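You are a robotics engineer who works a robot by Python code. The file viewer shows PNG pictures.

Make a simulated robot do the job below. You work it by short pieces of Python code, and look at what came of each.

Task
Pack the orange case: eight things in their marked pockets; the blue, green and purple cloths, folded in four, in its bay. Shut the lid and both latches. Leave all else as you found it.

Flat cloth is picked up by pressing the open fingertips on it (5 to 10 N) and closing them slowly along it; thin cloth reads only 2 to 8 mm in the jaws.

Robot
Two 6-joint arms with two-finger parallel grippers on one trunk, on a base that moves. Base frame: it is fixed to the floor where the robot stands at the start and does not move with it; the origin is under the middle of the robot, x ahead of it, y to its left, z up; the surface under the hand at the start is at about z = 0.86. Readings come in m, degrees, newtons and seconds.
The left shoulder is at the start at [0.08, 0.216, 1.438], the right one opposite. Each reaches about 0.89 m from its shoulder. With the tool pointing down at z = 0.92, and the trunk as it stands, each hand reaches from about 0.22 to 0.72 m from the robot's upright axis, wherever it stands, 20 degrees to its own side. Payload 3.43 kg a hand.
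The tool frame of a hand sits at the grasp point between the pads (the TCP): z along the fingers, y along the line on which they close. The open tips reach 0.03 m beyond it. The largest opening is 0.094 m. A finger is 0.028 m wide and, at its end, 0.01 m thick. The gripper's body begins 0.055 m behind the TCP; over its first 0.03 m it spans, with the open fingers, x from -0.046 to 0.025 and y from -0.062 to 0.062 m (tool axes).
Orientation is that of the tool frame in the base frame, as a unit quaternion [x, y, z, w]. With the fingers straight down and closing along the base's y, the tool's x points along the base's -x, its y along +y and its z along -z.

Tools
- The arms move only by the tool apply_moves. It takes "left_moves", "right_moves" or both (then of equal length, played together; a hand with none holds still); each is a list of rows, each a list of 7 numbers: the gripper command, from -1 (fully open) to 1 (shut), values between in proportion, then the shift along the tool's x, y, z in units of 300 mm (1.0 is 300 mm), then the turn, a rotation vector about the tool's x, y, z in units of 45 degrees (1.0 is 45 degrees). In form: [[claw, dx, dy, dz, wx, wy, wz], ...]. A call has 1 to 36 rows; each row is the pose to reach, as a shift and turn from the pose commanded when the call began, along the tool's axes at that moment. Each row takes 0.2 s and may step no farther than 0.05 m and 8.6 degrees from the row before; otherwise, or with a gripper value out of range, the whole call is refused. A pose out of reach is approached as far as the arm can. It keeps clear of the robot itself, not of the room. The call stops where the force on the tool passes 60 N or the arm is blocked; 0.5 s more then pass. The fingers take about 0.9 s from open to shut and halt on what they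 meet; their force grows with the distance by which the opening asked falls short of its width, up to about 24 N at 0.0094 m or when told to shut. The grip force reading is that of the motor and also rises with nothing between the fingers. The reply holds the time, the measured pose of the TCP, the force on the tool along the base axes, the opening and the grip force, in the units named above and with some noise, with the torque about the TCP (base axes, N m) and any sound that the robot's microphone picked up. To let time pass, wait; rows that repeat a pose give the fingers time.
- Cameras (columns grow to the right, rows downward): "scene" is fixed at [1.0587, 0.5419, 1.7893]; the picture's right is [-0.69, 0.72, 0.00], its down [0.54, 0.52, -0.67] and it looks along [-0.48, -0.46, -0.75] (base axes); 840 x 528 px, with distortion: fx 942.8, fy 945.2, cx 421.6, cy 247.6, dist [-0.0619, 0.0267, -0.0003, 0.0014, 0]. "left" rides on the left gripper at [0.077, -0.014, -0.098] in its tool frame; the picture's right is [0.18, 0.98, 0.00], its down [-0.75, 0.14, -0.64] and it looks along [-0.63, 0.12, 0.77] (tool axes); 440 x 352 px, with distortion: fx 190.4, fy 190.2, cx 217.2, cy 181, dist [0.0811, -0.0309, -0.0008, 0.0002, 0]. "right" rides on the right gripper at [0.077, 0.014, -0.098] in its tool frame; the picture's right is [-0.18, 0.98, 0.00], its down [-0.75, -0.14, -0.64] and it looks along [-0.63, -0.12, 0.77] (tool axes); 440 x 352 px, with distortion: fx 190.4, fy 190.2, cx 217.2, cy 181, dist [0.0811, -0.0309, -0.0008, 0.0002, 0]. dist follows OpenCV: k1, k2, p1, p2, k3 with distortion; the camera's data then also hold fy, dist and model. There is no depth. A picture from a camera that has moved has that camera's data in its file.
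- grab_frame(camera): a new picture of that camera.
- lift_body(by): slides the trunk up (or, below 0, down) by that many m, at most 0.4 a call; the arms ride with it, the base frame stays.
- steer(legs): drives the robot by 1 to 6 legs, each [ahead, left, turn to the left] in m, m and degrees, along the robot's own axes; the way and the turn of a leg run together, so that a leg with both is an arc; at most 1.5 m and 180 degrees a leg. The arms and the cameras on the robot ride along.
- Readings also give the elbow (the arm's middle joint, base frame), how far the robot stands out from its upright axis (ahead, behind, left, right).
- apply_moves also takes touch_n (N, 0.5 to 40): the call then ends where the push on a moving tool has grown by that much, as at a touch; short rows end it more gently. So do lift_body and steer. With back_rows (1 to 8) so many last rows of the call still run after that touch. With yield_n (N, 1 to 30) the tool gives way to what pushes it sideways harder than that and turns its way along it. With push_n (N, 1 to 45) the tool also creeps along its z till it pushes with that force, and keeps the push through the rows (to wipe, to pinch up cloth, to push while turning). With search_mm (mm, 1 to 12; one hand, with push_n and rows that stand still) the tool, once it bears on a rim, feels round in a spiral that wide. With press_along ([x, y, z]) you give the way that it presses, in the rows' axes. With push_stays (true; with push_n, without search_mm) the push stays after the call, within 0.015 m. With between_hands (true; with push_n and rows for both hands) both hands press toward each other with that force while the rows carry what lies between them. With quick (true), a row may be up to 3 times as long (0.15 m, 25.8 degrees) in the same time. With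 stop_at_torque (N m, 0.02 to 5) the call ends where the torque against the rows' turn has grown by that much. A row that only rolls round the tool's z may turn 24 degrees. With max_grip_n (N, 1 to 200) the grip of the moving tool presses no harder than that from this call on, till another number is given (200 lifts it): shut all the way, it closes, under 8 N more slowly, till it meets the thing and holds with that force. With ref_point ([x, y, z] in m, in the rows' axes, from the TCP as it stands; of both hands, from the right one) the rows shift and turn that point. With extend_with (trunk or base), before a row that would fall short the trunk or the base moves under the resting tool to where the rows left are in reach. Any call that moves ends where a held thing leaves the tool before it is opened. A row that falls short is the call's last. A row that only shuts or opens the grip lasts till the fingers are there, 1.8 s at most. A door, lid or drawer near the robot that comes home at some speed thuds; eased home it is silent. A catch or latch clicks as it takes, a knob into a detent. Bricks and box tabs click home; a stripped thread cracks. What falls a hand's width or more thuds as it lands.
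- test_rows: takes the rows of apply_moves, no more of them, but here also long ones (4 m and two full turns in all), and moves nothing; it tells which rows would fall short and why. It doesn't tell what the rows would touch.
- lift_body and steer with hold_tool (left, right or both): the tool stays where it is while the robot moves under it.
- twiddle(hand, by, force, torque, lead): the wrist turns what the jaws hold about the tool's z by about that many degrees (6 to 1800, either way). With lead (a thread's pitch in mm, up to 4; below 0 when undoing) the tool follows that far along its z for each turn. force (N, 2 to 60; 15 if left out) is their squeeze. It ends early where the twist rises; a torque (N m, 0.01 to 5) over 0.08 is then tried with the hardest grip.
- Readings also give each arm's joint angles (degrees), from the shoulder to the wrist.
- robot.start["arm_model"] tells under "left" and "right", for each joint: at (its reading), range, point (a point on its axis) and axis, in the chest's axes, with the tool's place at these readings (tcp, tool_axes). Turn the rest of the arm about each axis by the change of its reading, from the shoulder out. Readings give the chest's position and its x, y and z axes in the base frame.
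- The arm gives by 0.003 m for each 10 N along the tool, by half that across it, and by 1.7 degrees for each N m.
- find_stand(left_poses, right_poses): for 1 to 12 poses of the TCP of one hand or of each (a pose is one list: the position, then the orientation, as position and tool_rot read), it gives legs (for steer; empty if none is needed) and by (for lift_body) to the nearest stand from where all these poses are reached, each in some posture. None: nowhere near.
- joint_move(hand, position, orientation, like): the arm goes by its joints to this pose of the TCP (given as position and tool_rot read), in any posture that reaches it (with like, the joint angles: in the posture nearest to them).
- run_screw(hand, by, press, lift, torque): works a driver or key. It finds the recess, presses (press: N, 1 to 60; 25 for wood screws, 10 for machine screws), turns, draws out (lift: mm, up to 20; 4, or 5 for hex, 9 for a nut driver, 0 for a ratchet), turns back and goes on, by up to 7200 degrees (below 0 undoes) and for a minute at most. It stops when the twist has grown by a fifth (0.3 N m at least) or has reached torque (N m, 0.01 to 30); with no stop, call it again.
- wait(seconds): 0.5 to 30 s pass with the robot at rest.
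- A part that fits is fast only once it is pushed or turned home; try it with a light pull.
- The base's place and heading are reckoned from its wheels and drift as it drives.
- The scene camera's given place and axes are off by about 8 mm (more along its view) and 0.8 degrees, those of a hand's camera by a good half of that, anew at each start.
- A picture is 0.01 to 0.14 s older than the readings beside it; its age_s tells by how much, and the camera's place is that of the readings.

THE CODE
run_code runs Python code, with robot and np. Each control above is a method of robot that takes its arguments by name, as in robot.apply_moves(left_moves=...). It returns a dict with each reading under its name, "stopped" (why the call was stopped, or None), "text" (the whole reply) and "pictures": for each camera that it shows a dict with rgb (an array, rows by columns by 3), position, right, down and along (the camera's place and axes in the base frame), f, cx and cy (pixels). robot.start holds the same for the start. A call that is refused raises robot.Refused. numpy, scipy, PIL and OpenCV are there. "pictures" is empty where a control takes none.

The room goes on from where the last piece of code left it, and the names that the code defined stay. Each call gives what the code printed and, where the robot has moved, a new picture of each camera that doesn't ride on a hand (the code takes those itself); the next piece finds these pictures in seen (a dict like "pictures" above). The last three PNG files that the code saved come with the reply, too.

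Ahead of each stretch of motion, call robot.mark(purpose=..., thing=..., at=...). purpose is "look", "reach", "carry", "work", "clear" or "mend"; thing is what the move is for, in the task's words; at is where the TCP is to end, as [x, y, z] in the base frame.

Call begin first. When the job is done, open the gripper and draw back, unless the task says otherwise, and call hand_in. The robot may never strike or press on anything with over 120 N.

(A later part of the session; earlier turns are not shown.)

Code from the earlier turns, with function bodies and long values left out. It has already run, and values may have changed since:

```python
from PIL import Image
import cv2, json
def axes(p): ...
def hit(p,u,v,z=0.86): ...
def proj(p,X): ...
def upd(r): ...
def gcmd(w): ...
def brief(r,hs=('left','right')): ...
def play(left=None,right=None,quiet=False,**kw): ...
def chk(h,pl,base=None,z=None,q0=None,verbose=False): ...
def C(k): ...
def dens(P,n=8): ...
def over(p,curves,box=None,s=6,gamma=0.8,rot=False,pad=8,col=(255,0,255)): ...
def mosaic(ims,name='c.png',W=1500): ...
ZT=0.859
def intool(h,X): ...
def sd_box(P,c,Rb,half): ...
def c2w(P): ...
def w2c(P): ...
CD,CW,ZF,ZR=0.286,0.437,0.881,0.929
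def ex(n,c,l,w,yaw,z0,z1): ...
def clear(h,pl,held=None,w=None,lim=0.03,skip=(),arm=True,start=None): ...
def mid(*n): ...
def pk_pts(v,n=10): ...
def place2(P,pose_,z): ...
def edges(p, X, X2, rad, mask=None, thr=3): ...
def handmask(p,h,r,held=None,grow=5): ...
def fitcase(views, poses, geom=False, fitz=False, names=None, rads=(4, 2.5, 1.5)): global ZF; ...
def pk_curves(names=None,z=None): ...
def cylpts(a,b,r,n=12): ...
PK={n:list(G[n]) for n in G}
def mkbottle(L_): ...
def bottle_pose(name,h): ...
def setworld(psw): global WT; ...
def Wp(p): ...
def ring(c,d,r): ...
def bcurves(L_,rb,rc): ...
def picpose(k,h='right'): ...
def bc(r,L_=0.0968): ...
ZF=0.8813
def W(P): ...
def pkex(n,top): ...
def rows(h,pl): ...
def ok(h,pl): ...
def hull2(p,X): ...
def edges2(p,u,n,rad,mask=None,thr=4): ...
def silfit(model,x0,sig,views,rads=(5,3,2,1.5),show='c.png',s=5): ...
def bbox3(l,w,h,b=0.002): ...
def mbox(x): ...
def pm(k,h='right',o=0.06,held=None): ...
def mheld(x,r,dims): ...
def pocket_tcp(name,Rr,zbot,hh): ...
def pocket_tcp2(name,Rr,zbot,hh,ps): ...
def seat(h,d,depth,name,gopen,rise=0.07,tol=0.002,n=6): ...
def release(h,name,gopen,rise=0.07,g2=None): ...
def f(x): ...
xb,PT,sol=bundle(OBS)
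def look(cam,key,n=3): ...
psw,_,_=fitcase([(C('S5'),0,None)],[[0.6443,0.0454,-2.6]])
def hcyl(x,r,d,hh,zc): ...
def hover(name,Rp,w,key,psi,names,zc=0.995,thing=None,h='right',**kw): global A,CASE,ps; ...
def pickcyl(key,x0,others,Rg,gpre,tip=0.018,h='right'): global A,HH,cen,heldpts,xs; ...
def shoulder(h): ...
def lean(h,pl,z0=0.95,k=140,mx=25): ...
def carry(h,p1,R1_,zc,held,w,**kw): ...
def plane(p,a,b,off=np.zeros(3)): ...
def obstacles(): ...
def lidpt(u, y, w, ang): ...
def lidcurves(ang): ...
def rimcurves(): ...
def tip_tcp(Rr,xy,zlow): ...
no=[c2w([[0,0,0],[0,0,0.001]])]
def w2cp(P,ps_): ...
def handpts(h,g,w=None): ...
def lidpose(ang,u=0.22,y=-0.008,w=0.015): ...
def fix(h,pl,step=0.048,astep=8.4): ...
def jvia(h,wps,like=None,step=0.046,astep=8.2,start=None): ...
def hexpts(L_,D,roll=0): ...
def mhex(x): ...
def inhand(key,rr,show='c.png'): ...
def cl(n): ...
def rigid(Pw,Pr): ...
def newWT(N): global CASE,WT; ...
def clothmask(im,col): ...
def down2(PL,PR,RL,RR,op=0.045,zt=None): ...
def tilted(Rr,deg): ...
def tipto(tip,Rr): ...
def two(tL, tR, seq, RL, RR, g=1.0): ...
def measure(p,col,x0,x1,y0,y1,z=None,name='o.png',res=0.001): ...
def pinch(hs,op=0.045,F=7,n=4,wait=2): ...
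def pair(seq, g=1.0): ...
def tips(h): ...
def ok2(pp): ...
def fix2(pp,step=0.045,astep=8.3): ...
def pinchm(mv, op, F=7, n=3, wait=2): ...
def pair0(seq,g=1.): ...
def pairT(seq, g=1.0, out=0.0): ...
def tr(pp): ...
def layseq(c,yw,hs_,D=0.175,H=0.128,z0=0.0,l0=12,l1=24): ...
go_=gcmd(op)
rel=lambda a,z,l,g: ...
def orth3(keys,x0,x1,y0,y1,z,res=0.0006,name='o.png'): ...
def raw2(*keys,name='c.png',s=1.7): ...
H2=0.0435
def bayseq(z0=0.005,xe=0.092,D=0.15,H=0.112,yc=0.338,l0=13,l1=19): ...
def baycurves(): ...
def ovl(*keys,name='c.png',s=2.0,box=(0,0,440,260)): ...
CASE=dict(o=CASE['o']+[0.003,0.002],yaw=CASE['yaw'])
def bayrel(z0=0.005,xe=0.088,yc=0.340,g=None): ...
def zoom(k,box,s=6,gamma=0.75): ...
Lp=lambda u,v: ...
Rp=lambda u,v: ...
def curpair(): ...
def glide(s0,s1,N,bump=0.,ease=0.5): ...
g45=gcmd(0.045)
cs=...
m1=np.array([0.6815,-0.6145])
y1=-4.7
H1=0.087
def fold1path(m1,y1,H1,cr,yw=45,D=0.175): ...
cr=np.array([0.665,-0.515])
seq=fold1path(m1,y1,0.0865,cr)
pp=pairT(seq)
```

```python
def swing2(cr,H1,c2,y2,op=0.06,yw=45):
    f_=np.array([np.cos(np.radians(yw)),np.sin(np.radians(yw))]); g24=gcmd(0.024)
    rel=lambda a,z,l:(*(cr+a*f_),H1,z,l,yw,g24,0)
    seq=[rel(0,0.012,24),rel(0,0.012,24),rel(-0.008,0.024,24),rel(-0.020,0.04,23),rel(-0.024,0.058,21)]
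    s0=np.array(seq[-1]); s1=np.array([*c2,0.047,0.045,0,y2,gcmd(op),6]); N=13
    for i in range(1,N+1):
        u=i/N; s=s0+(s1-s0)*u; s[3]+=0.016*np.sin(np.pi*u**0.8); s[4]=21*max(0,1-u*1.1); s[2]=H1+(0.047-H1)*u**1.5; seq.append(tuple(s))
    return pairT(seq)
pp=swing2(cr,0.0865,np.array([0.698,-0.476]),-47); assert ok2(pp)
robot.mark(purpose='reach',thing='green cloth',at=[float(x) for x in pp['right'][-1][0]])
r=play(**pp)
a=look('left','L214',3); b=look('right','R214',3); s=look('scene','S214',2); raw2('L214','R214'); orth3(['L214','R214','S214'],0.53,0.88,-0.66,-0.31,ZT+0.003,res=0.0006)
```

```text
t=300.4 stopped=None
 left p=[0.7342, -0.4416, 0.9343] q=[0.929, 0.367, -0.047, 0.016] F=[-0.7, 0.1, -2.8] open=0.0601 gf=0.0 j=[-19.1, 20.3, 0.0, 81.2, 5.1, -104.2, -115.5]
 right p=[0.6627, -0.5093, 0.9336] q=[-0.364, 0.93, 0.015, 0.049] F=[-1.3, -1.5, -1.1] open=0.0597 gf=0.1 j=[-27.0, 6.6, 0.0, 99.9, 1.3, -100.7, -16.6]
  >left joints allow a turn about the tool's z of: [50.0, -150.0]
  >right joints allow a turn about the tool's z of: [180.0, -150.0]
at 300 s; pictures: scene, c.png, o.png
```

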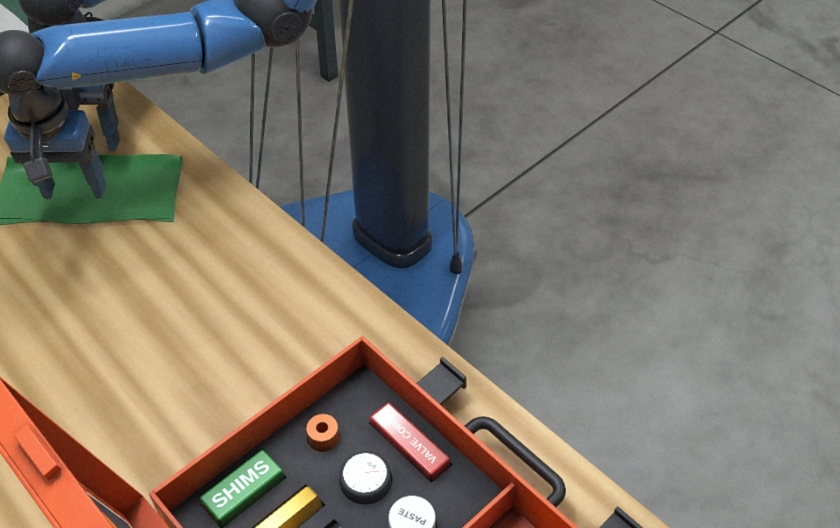

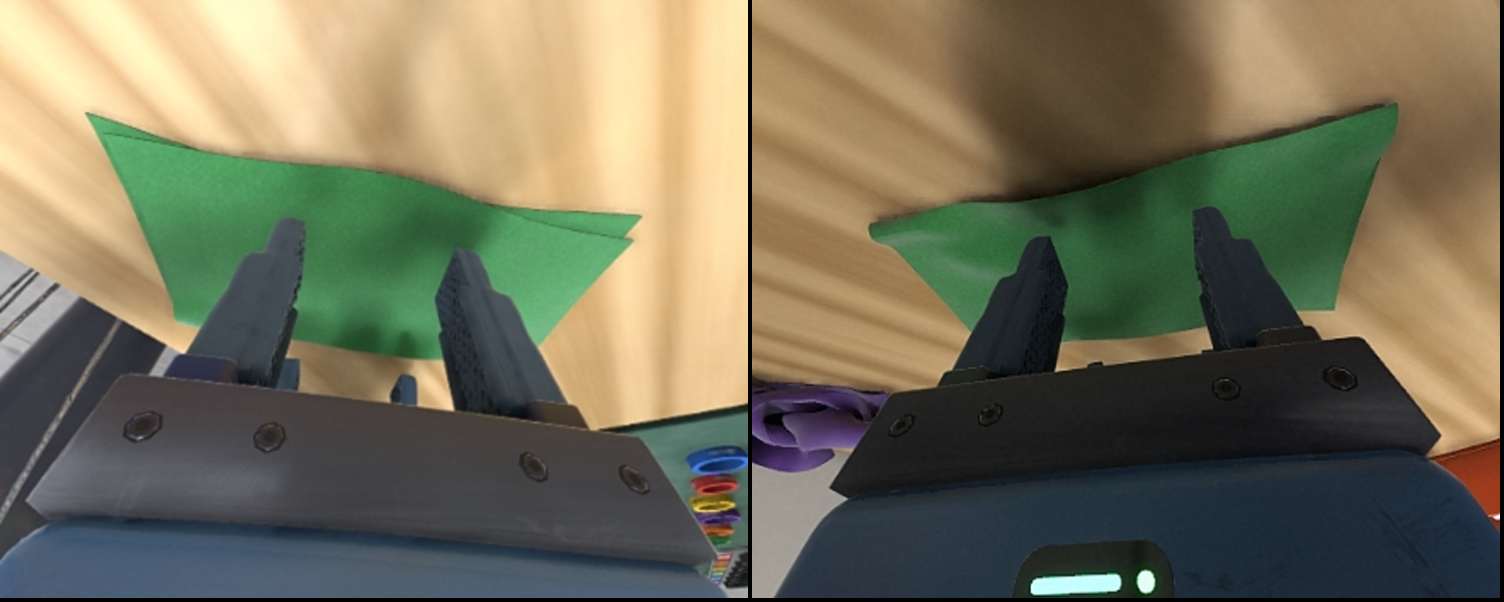

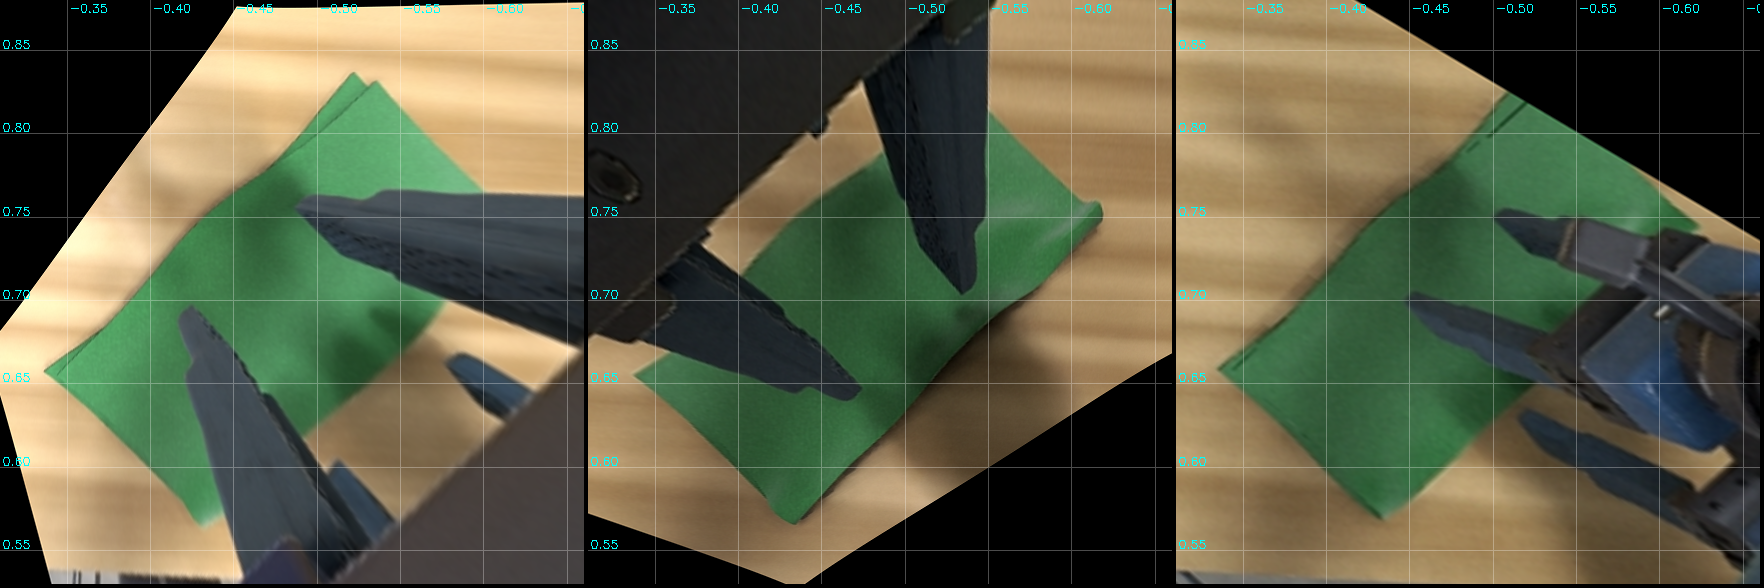

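```python
m2=np.array([0.7028,-0.4787]); y2=-45.0
pp=pairT([(*m2,0.045,0.022,0,y2,go_,7),(*m2,H2,0.0075,0,y2,go_,7)]); assert ok2(pp)
robot.mark(purpose='reach',thing='green cloth',at=[float(x) for x in pp['right'][-1][0]])
r=play(**pp,quiet=True)
robot.mark(purpose='work',thing='green cloth',at=[float(x) for x in pp['right'][-1][0]])
r=pinch(('left','right'),op=0.06,F=7,n=6,wait=2)
a=look('left','L215',2); b=look('right','R215',2); raw2('L215','R215'); print(curpair())
```

```text
t=309.0 stopped=None
 left p=[0.7361, -0.4472, 0.8939] q=[0.922, 0.381, -0.054, 0.026] F=[0.8, 1.3, 6.0] open=0.0039 gf=24.0 j=[-19.0, 20.8, 0.0, 72.9, 6.5, -96.3, -114.5]
 right p=[0.6711, -0.5103, 0.8933] q=[-0.382, 0.922, 0.023, 0.056] F=[-1.3, -1.1, 8.5] open=0.0043 gf=5.9 j=[-25.8, 6.8, 0.0, 92.2, 2.5, -92.5, -20.1]
  >left joints allow a turn about the tool's z of: [50.0, -150.0]
  >right joints allow a turn about the tool's z of: [150.0, -150.0]
[  0.7033  -0.479    0.0422   0.0049   0.146  -45.9688   1.       6.9471]
at 309 s; pictures: scene, c.png
```

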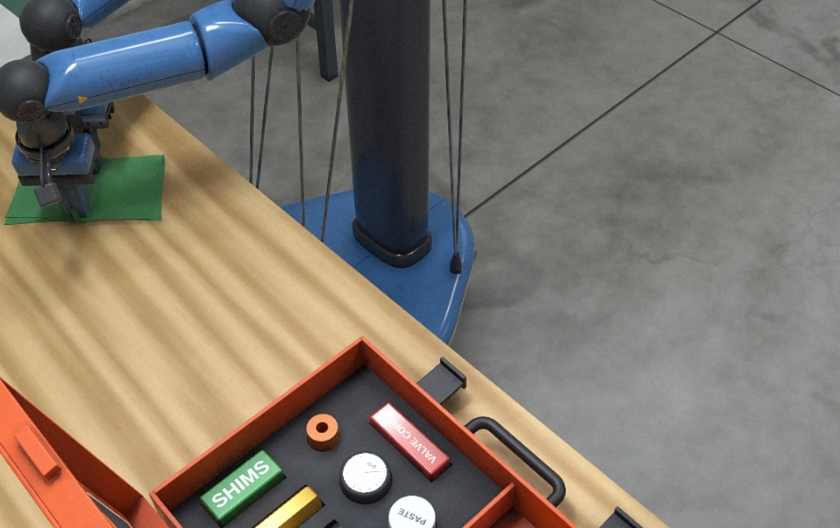

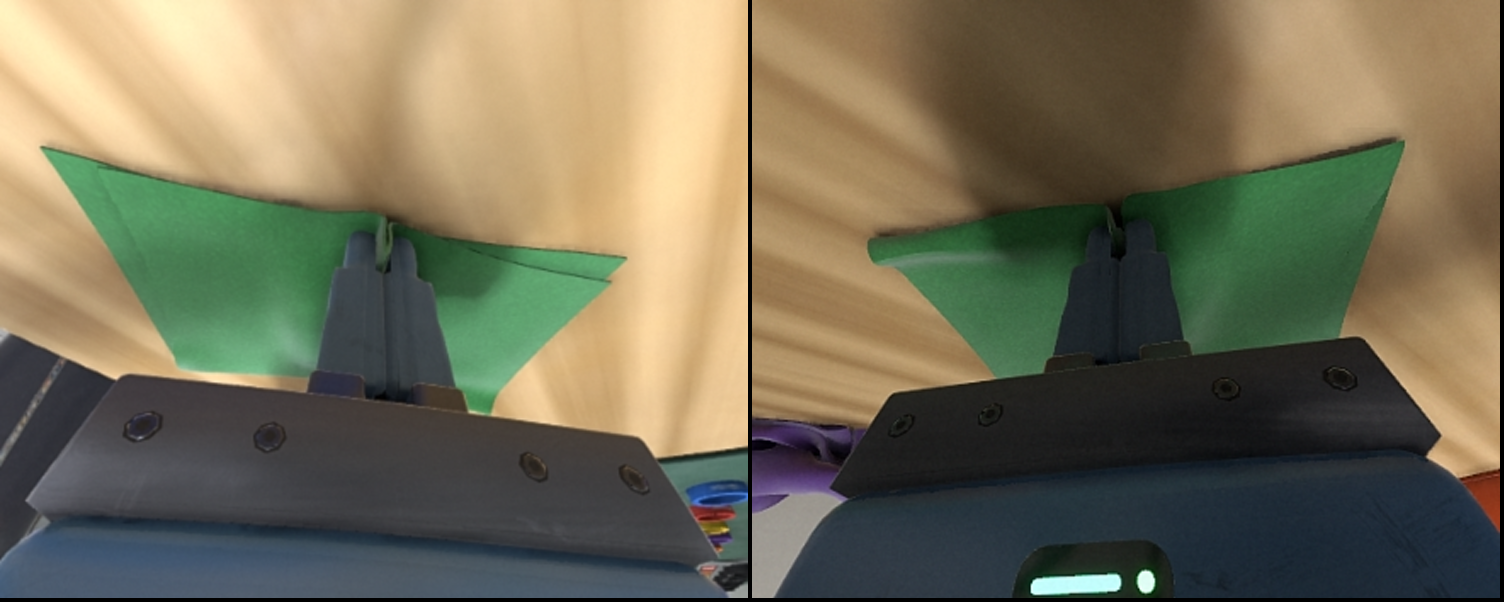

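```python
f2=np.array([np.cos(np.radians(y2)),np.sin(np.radians(y2)),0]); M=np.r_[m2,0]
for k,pts in (('L214',[(86,113),(104,133),(641,216),(633,239)]),('L215',[(41,147),(99,168),(626,258),(610,282)])):
    print(k,[round(float((hit(C(k),u/1.7,v/1.7,ZT+.002)-M)@f2),4) for u,v in pts])
for k,pts in (('R214',[(1397,104),(870,230)]),('R215',[(1404,141),(868,248)])):
    print(k,[round(float((hit(C(k),(u-752)/1.7,v/1.7,ZT+.005)-M)@f2),4) for u,v in pts])
mosaic([zoom('L215',(185,110,265,175),9,0.8),zoom('R215',(175,105,255,170),9,0.6)],'c.png',W=1900)
```

```text
L214 [-0.1334, -0.1292, 0.1264, 0.1321]
L215 [-0.1163, -0.1003, 0.1035, 0.1066]
R214 [-0.1281, 0.1317]
R215 [-0.1012, 0.1061]
at 309 s; pictures: c.png
```

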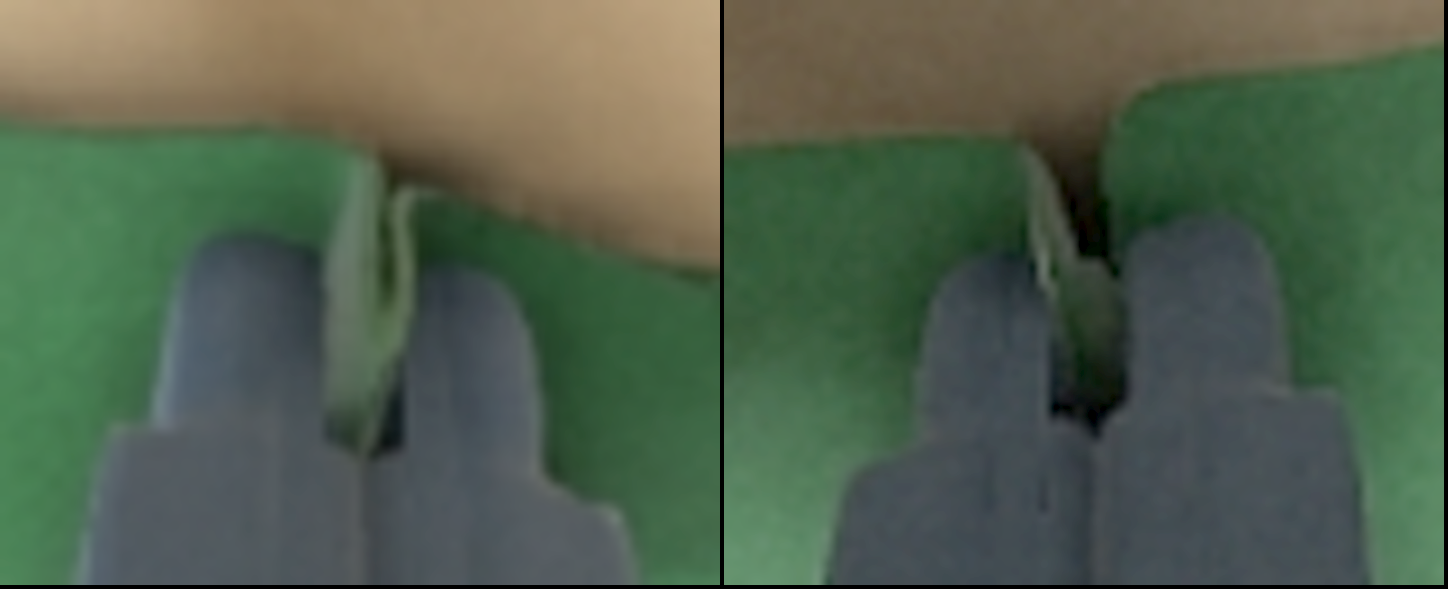

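```python
def lift2(m2,y2,tgt,yw,top=0.21):
    seq=[(*m2,H2,0.018,0,y2),(*m2,H2,0.04,1,y2),(*m2,H2,0.065,2,y2),(*m2,H2,0.09,3,y2),(m2[0]+.002,m2[1]+.002,H2,0.114,5,y2+1)]
    s0=np.array(seq[-1]); s1=np.array([*tgt,H2,top,17,yw]); N=8
    for i in range(1,N+1):
        u=i/N; e=0.6*(0.5-0.5*np.cos(np.pi*u))+0.4*u; s=s0+(s1-s0)*e; s[3]=s0[3]+(s1[3]-s0[3])*(1-(1-u)**1.6); s[4]=5+12*(1-(1-u)**2); seq.append(tuple(s))
    return pairT(seq,out=7)
pp=lift2(m2,y2,(0.80,-0.322),CASE['yaw']); assert ok2(pp)
robot.mark(purpose='carry',thing='green cloth',at=[float(x) for x in pp['right'][-1][0]])
r=play(**pp)
a=look('left','L216',1); b=look('right','R216',1); s=look('scene','S216',1); raw2('L216','R216')
Image.fromarray(zoom('S216',(0,90,260,330),4,0.8)).save('s.png')
```

```text
t=312.0 stopped=None
 left p=[0.7948, -0.273, 1.0927] q=[0.729, 0.666, 0.054, 0.15] F=[-1.0, -3.4, -2.8] open=0.0039 gf=23.7 j=[3.7, 21.6, 0.0, 107.7, 9.9, -112.9, -92.5]
 right p=[0.7882, -0.3664, 1.0944] q=[-0.68, 0.716, -0.067, 0.144] F=[-1.6, 2.4, -2.6] open=0.0043 gf=6.3 j=[-36.3, 35.0, 0.0, 84.9, -5.3, -102.2, -53.8]
  >left joints allow a turn about the tool's z of: [80.0, -260.0]
  >right joints allow a turn about the tool's z of: [150.0, -110.0]
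at 312 s; pictures: scene, c.png, s.png
```

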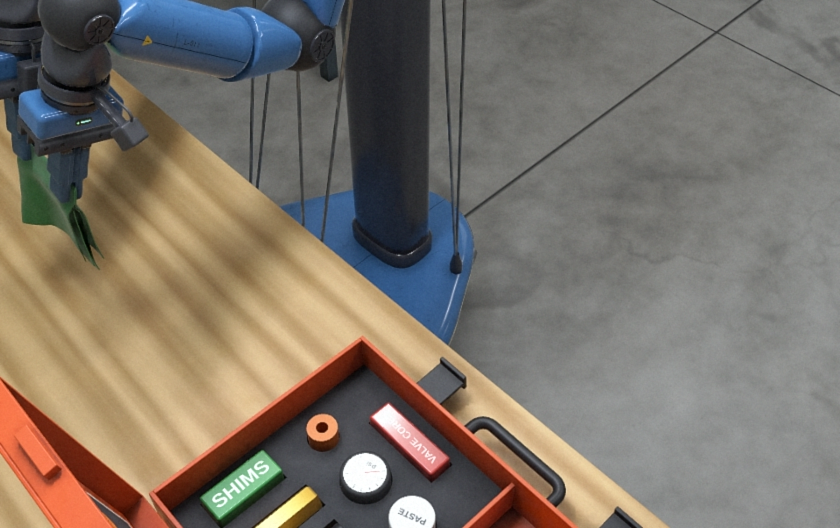

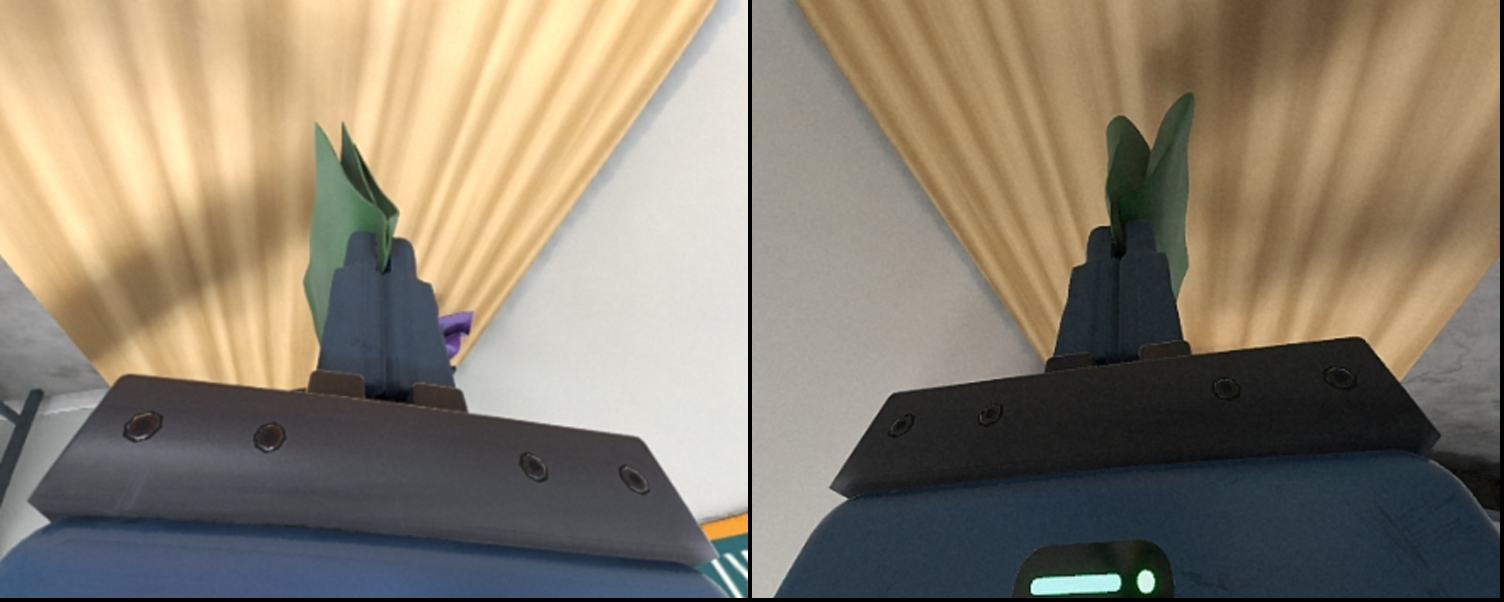

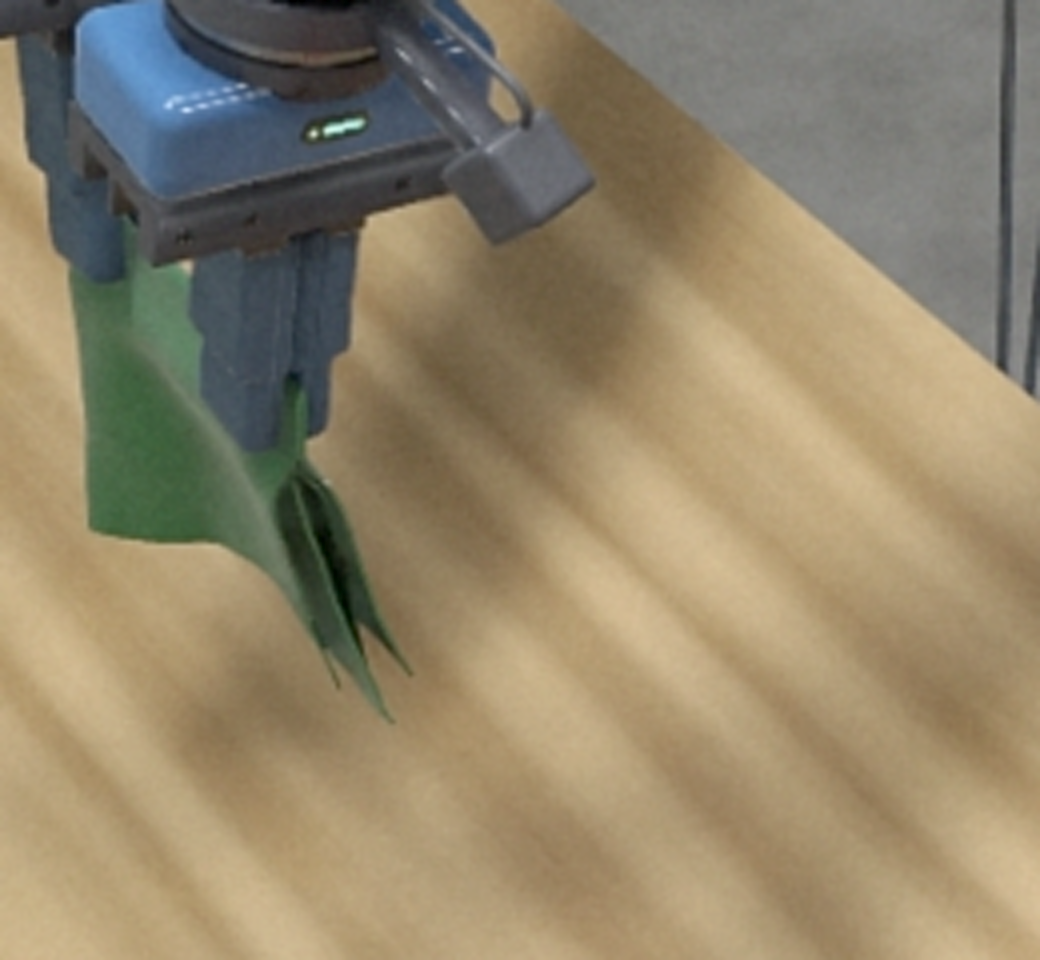

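```python
robot.mark(purpose='carry',thing='green cloth',at=[0.885,0.22,1.094])
r=upd(robot.steer(legs=[[0.084,0.578,0]])); brief(r); print(r['robot x, y, heading'],r['chest position'])
a=look('left','L217',2); b=look('right','R217',2)
def baycurves():
    return [c2w([[0,0,ZR],[CD,0,ZR],[CD,CW,ZR],[0,CW,ZR],[0,0,ZR]]),c2w([[.004,.2445,.864],[.282,.2445,.864],[.282,.432,.864],[.004,.432,.864],[.004,.2445,.864]]),c2w([[.004,.242,.914],[.282,.242,.914]])]+[place2(pk_pts(np.array(PK[n]))[0],[*CASE['o'],CASE['yaw']],ZF) for n in PK]
def ovl(*keys,name='c.png',s=2.0,box=(0,0,440,260)):
    ims=[]
    for k in keys:
        p=C(k); im=over(p,no if isinstance(no,list) else [no],box=box,s=s).copy()
        for c in baycurves():
            c=dens(c) if len(c)<12 else np.array(c); cam=(c-np.array(p['position']))@axes(p); ok_=(cam[:,2]>0.03)&(np.hypot(cam[:,0],cam[:,1])/np.maximum(cam[:,2],1e-3)<1.5)
            for u in proj(p,c[ok_]) if ok_.any() else []: cv2.circle(im,(int(((u[0]-box[0]+.5)*s-.5)*16),int(((u[1]-box[1]+.5)*s-.5)*16)),14,(0,255,255),-1,cv2.LINE_AA,4)
        ims.append(im)
    mosaic(ims,name,W=1900)
CASE=dict(o=np.array([0.6562,0.0413]),yaw=-3.15); setworld(psw[0]); ovl('L217','R217')
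```

```text
t=316.4 stopped=None
 left p=[0.8871, 0.3118, 1.0923] q=[0.729, 0.665, 0.054, 0.151] F=[-1.3, -3.1, -2.2] open=0.0039 gf=24.5 j=[3.7, 21.6, 0.0, 107.6, 9.9, -112.9, -92.6]
 right p=[0.88, 0.2182, 1.0944] q=[-0.679, 0.716, -0.067, 0.145] F=[-1.1, 1.2, -1.3] open=0.0043 gf=6.1 j=[-36.3, 35.0, 0.0, 84.9, -5.2, -102.2, -53.9]
[0.3091, 0.1067, -1.2] [0.3082, 0.1097, 1.4385]
at 316 s; pictures: scene, c.png
```

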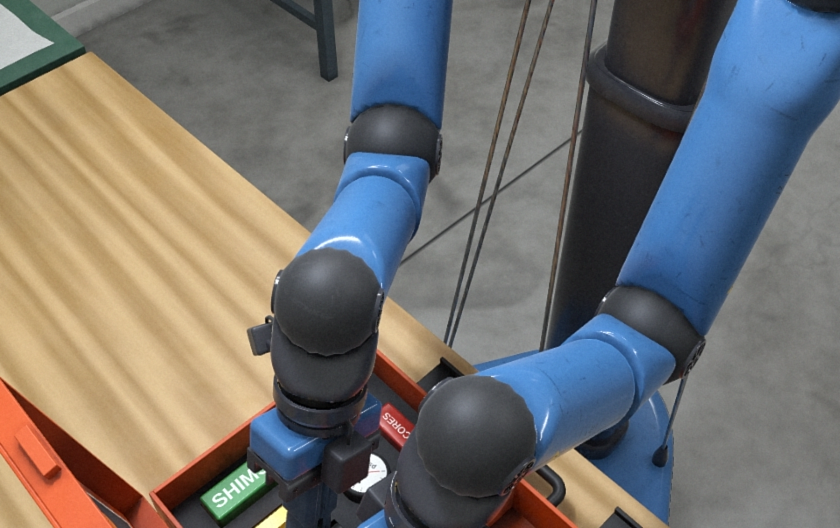

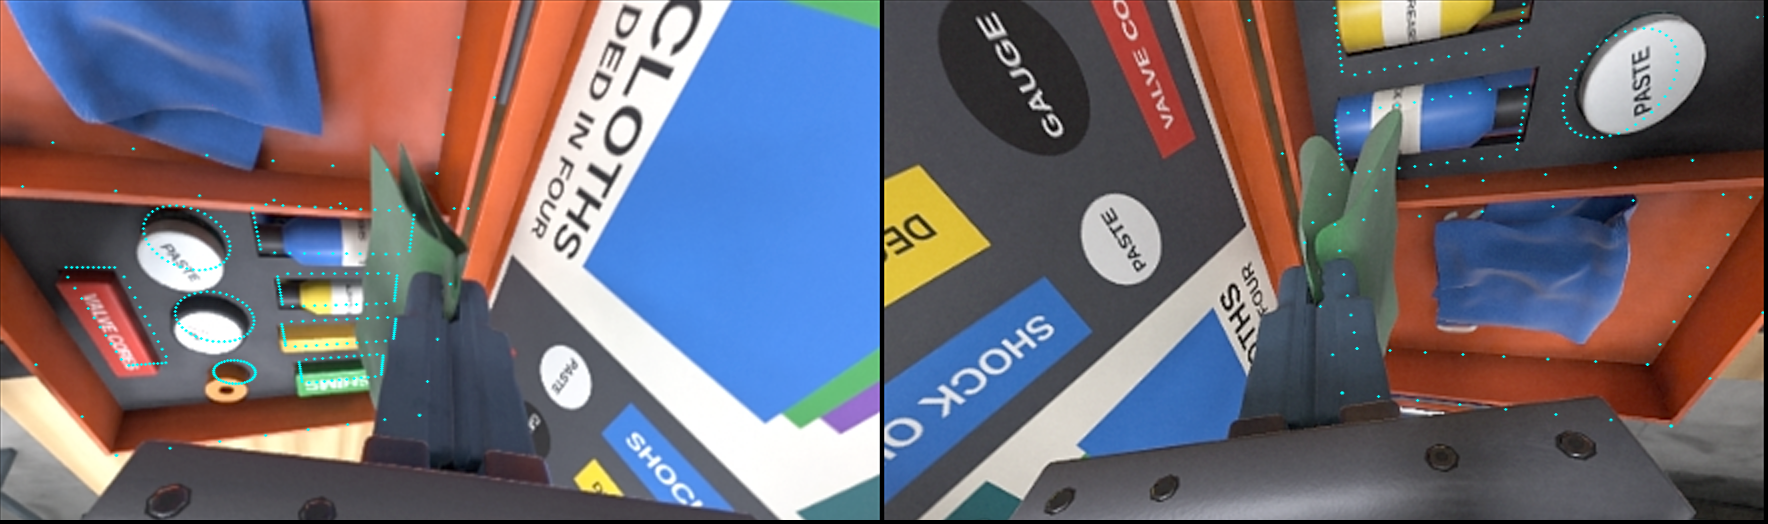

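```python
def setcase(obs):
    # obs: (case point xyz, pic, u, v)
    global CASE
    Pc=[o[0] for o in obs]; Pr=[hit(C(o[1]),o[2],o[3],o[0][2]) for o in obs]; Rw,t=rigid(Pc,Pr)
    CASE=dict(o=t[:2].copy(),yaw=Rw.as_euler('xyz',degrees=True)[2]); setworld(psw[0]); print(CASE)
o_=PK['oil']; d_=PK['degr']
setcase([([o_[0]-o_[2]/2,o_[1]-o_[3]/2,ZF],'R217',(1541-884)/2,67/2),([o_[0]-o_[2]/2,o_[1]+o_[3]/2,ZF],'R217',(1529-884)/2,139/2),([0,CW,ZR],'R217',(1679-884)/2,422/2),([0,0,ZR],'L217',109/2,456/2),([o_[0]-o_[2]/2,o_[1]+o_[3]/2,ZF],'L217',250/2,212/2),([d_[0]+d_[2]/2,d_[1]+d_[3]/2,ZF],'R217',(1344-884)/2,56/2)])
ovl('L217','R217'); print(w2c([*curpair()[:2],0]))
```

```text
yaw -3.7261020625134122 t [0.6497 0.0367 0.    ] res [[1.1, -0.4], [2.5, 1.2], [1.9, 0.2], [-1.2, -3.5], [-2.6, 0.4], [-1.6, 2.1]]
{'o': array([0.6497, 0.0367]), 'yaw': np.float64(-3.7261020625134122)}
[0.2269 0.2423 0.    ]
at 316 s; pictures: c.png
```

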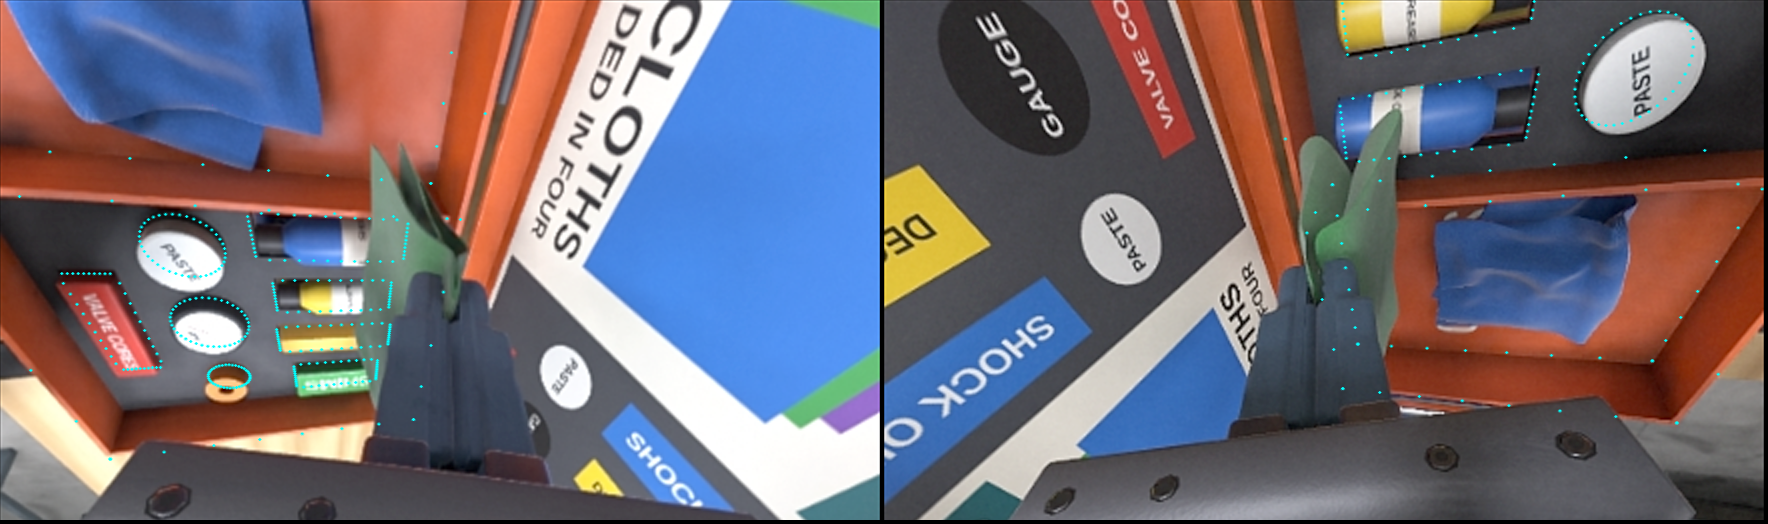

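```python
a=look('left','L218',8); b=look('right','R218',8)
mosaic([zoom('L218',(10,0,180,100),7,0.9),zoom('R218',(265,85,385,180),6,0.7)],'c.png',W=1950)
```

```text
at 316 s; pictures: c.png
```

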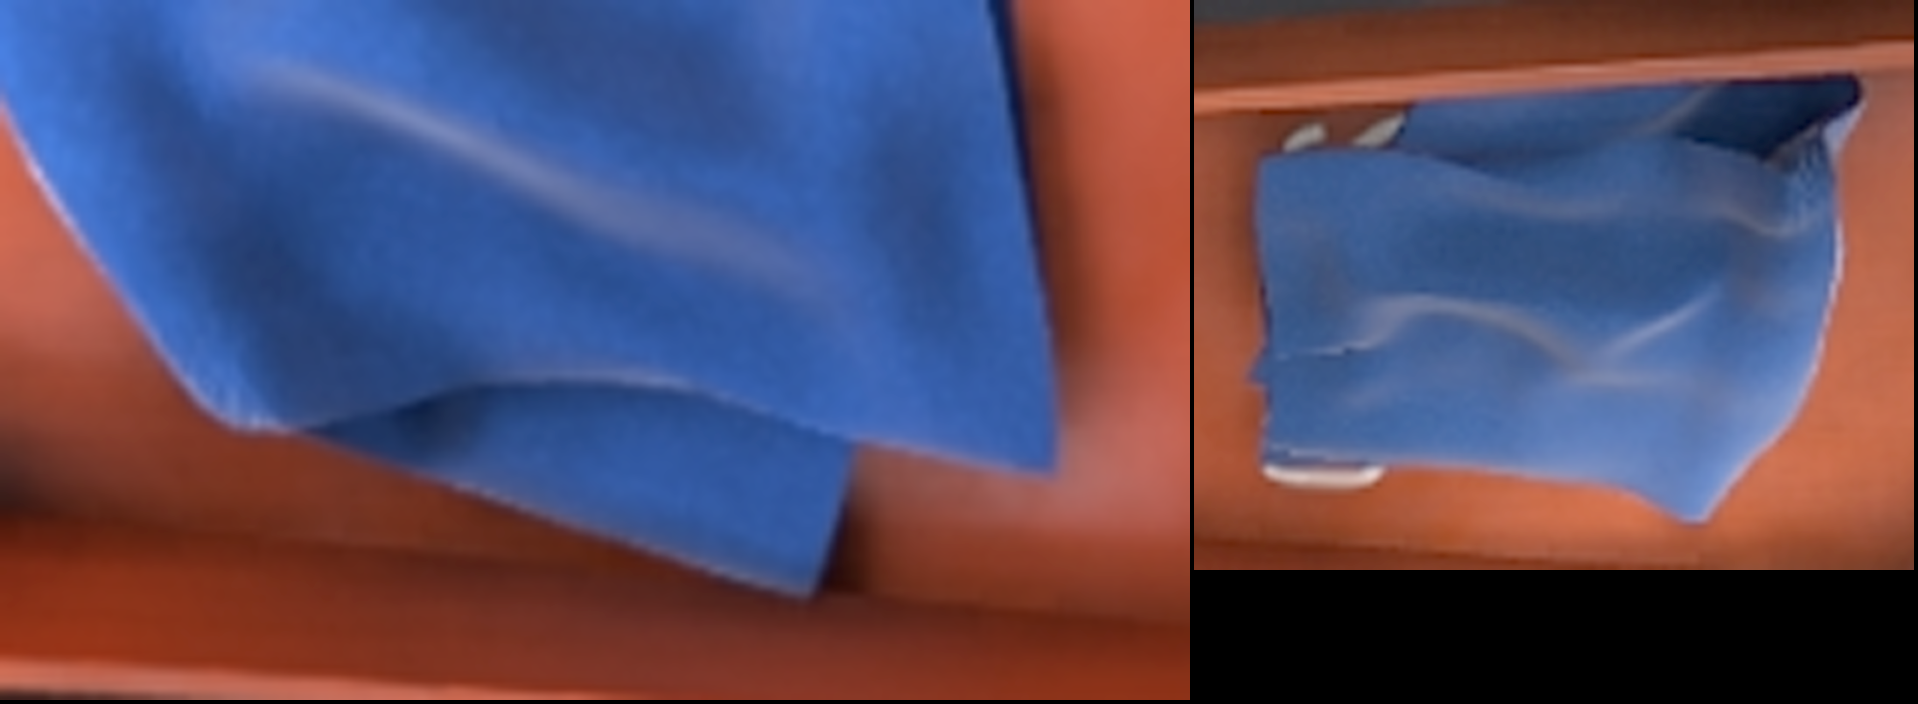

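```python
def baylay(top,xe=0.098,yc=0.338,L=0.0):
    # top: height of the pile over the table
    yw=CASE['yaw']; c0=w2c([*curpair()[:2],0]); e=top+0.012
    S=[(c0[0]+0.006,c0[1]+0.022,0.21,17),(0.24,c0[1]+0.055,0.208,16),(0.246,yc-0.012,0.198,15),(0.249,yc-0.002,0.178,14),(0.250,yc,0.152+L,13),(0.246,yc,0.129+L,13),(0.231,yc,0.118+L,13)]
    for u,w,l in ((0.135,0.12,13.5),(0.28,0.26,14),(0.42,0.43,15),(0.565,0.61,16),(0.71,0.78,17),(0.835,0.91,18),(0.94,0.98,19),(1,1,19)):
        S.append((0.231+(xe-0.231)*u,yc,0.118+L+(e-0.118-L)*w,l))
    return pairT([(*c2w([x,y,0])[:2],H2,z,l,yw) for x,y,z,l in S],out=7)
pb=baylay(0.019); assert ok2(pb)
for h in pb: clear(h,pb[h],w=0.004)
robot.mark(purpose='carry',thing='green cloth',at=[float(x) for x in pb['right'][-1][0]])
r=play(**pb)
a=look('left','L219',2); b=look('right','R219',2); raw2('L219','R219')
```

```text
clearance mm: fing-table 25@14, body-leftw 27@14 | rows 15
clearance mm: fing-table 25@14 | rows 15
t=319.9 stopped=None
 left p=[0.7626, 0.414, 0.9188] q=[0.726, 0.665, 0.068, 0.161] F=[0.3, -2.1, -0.5] open=0.0039 gf=24.1 j=[22.9, -4.0, 0.0, 107.3, 14.4, -89.0, -115.1]
 right p=[0.7572, 0.3211, 0.9188] q=[-0.68, 0.712, -0.08, 0.156] F=[-0.3, 0.4, -0.4] open=0.0043 gf=6.0 j=[-54.5, 26.1, 0.0, 67.3, -12.2, -77.2, -33.2]
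  >left joints allow a turn about the tool's z of: [50.0, -150.0]
  >right joints allow a turn about the tool's z of: [150.0, -140.0]
at 320 s; pictures: scene, c.png
```

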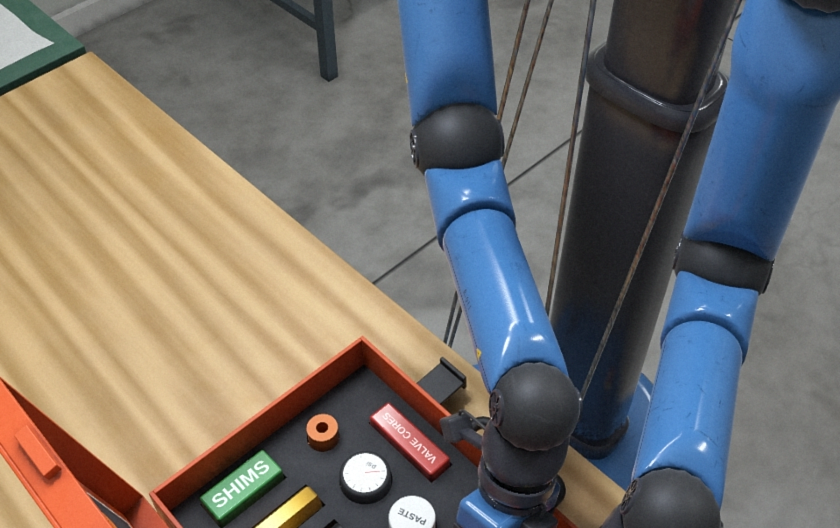

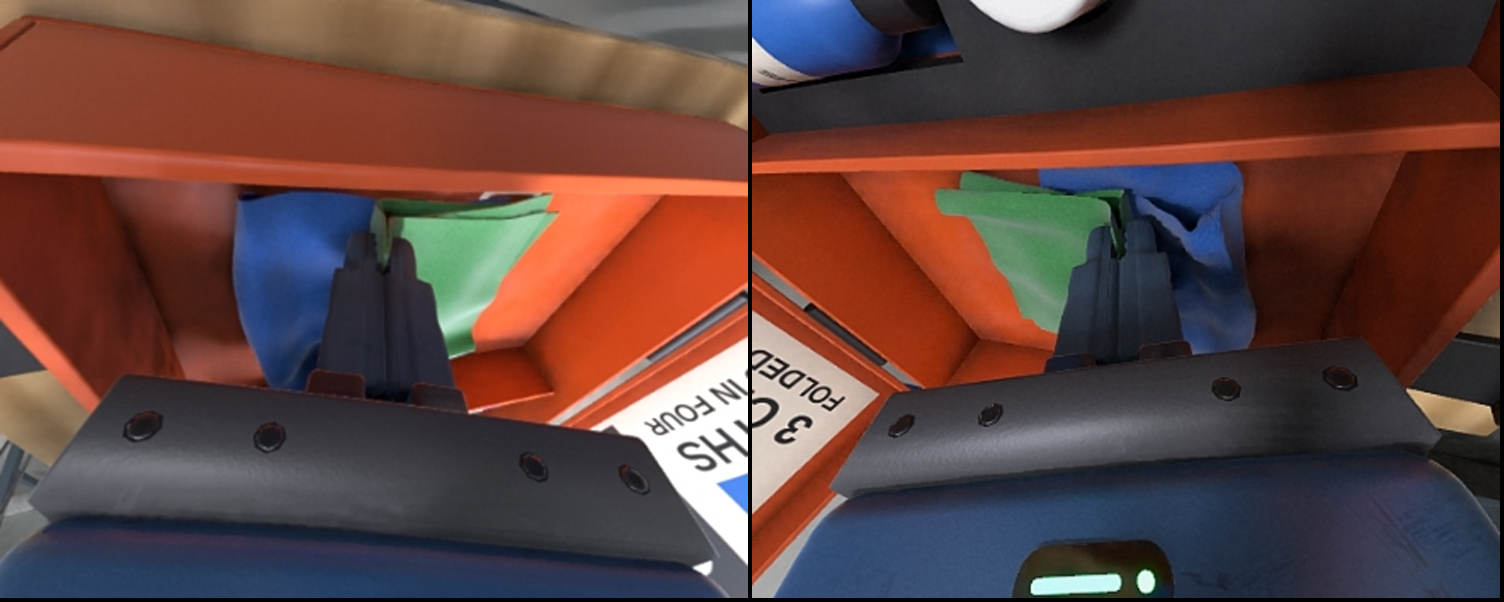

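```python
pb=pairT(bayrel(z0=0.019,xe=0.098,yc=0.338)[:-1]+[(*c2w([0.135,0.338,0])[:2],0.05,0.16,17,CASE['yaw'],gcmd(0.022))],out=7); assert ok2(pb)
for h in pb: clear(h,pb[h])
robot.mark(purpose='clear',thing='green cloth',at=[float(x) for x in pb['right'][-1][0]])
r=play(**pb)
a=look('left','L220',4); b=look('right','R220',4); raw2('L220','R220'); orth3(['L220','R220'],0.64,0.98,0.24,0.50,0.878,res=0.0005)
```

```text
clearance mm: fing-table 22@0, body-leftw 27@0 | rows 9
clearance mm: fing-table 22@0 | rows 9
t=323.0 stopped=None
 left p=[0.801, 0.4194, 1.0472] q=[0.727, 0.668, 0.058, 0.15] F=[0.6, -0.4, -2.6] open=0.0218 gf=0.1 j=[21.0, 8.9, 0.0, 116.9, 14.2, -112.0, -107.6]
 right p=[0.7946, 0.3136, 1.047] q=[-0.681, 0.714, -0.067, 0.147] F=[0.4, -0.8, -1.6] open=0.0222 gf=0.0 j=[-50.2, 32.4, 0.0, 80.5, -9.2, -96.5, -40.7]
  >left joints allow a turn about the tool's z of: [60.0, -280.0]
  >right joints allow a turn about the tool's z of: [210.0, -130.0]
at 323 s; pictures: scene, c.png, o.png
```

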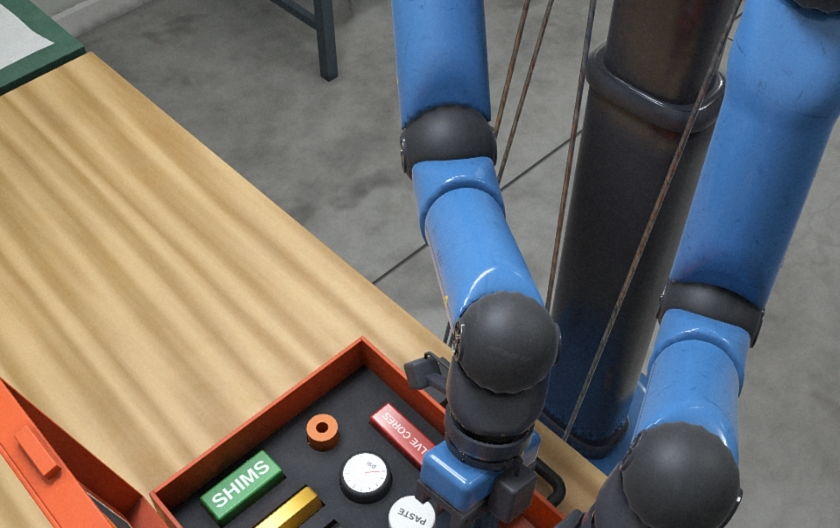

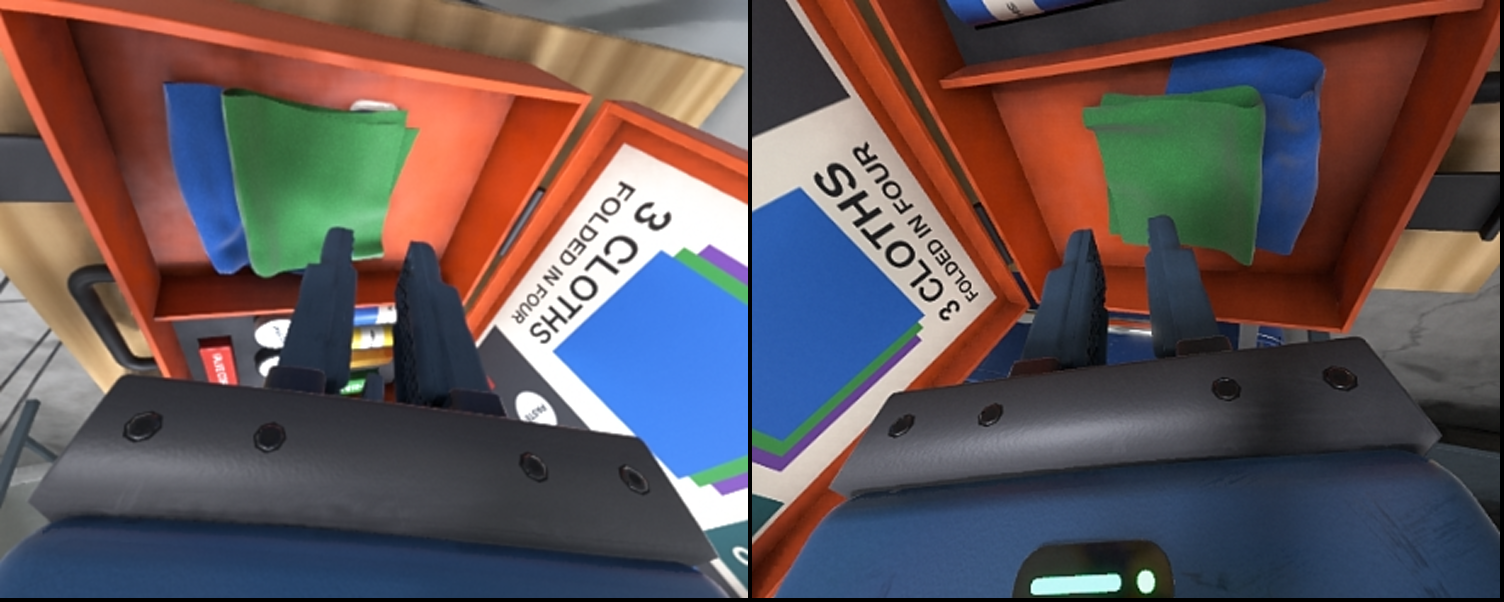

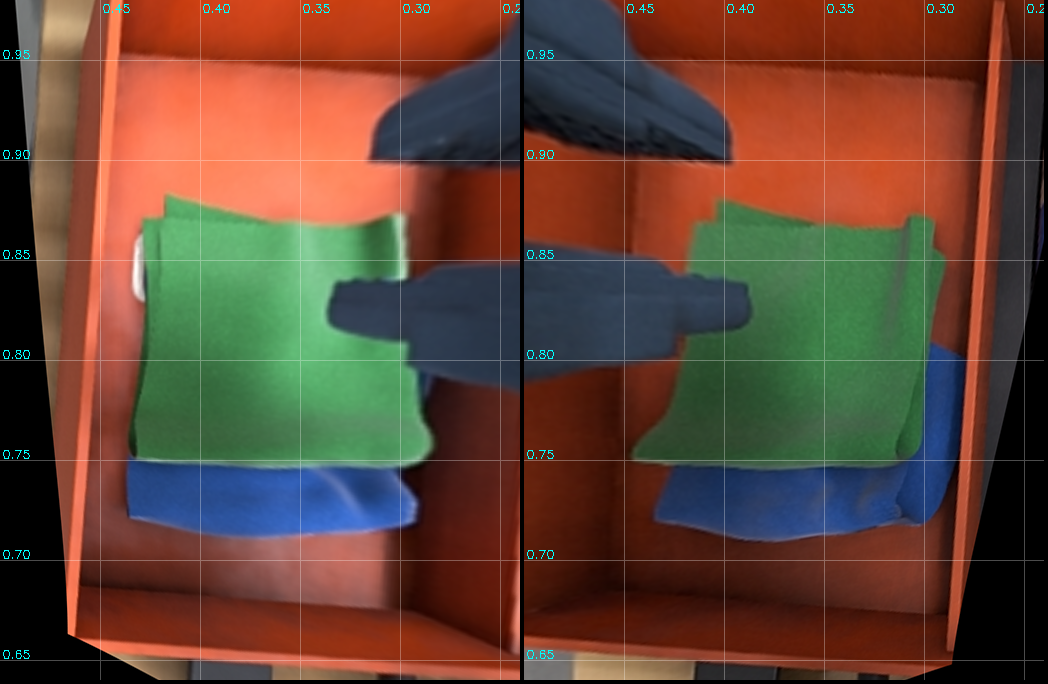

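```python
ims=[]
for k in ['R12','R42','R52','L14','L211','R211','R214','R215']:
    p=C(k); m=clothmask(p['rgb'],'purple'); m=cv2.morphologyEx(m,cv2.MORPH_OPEN,np.ones((2,2)))
    n,lab,st,ce=cv2.connectedComponentsWithStats(m); j=1+np.argmax(st[1:,4]); x,y,w,h=st[j,:4]; box=(max(0,x-8),max(0,y-8),min(440,x+w+8),min(352,y+h+8)); s=min(8,440/max(box[2]-box[0],box[3]-box[1]))
    im=zoom(k,box,s,0.7).copy(); cv2.putText(im,k,(2,14),0,0.5,(0,255,255),1); ims.append(im); print(k,box,np.round(p['position'],3))
mosaic(ims,'c.png',W=1800)
```

```text
R12 (np.int32(236), np.int32(2), np.int32(398), np.int32(114)) [ 0.735 -0.46   1.036]
R42 (np.int32(177), np.int32(146), np.int32(273), np.int32(220)) [ 0.728 -0.614  1.103]
R52 (np.int32(26), np.int32(32), np.int32(142), np.int32(128)) [ 0.795 -0.346  1.202]
L14 (0, np.int32(161), np.int32(114), np.int32(216)) [ 0.6   -0.296  1.105]
L211 (np.int32(373), np.int32(182), 440, np.int32(280)) [ 0.673 -0.445  1.029]
R211 (0, np.int32(182), np.int32(86), np.int32(279)) [ 0.653 -0.764  1.038]
R214 (0, np.int32(219), np.int32(88), np.int32(287)) [ 0.592 -0.557  1.024]
R215 (0, np.int32(241), np.int32(75), np.int32(310)) [ 0.602 -0.562  0.982]
at 323 s; pictures: c.png
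```

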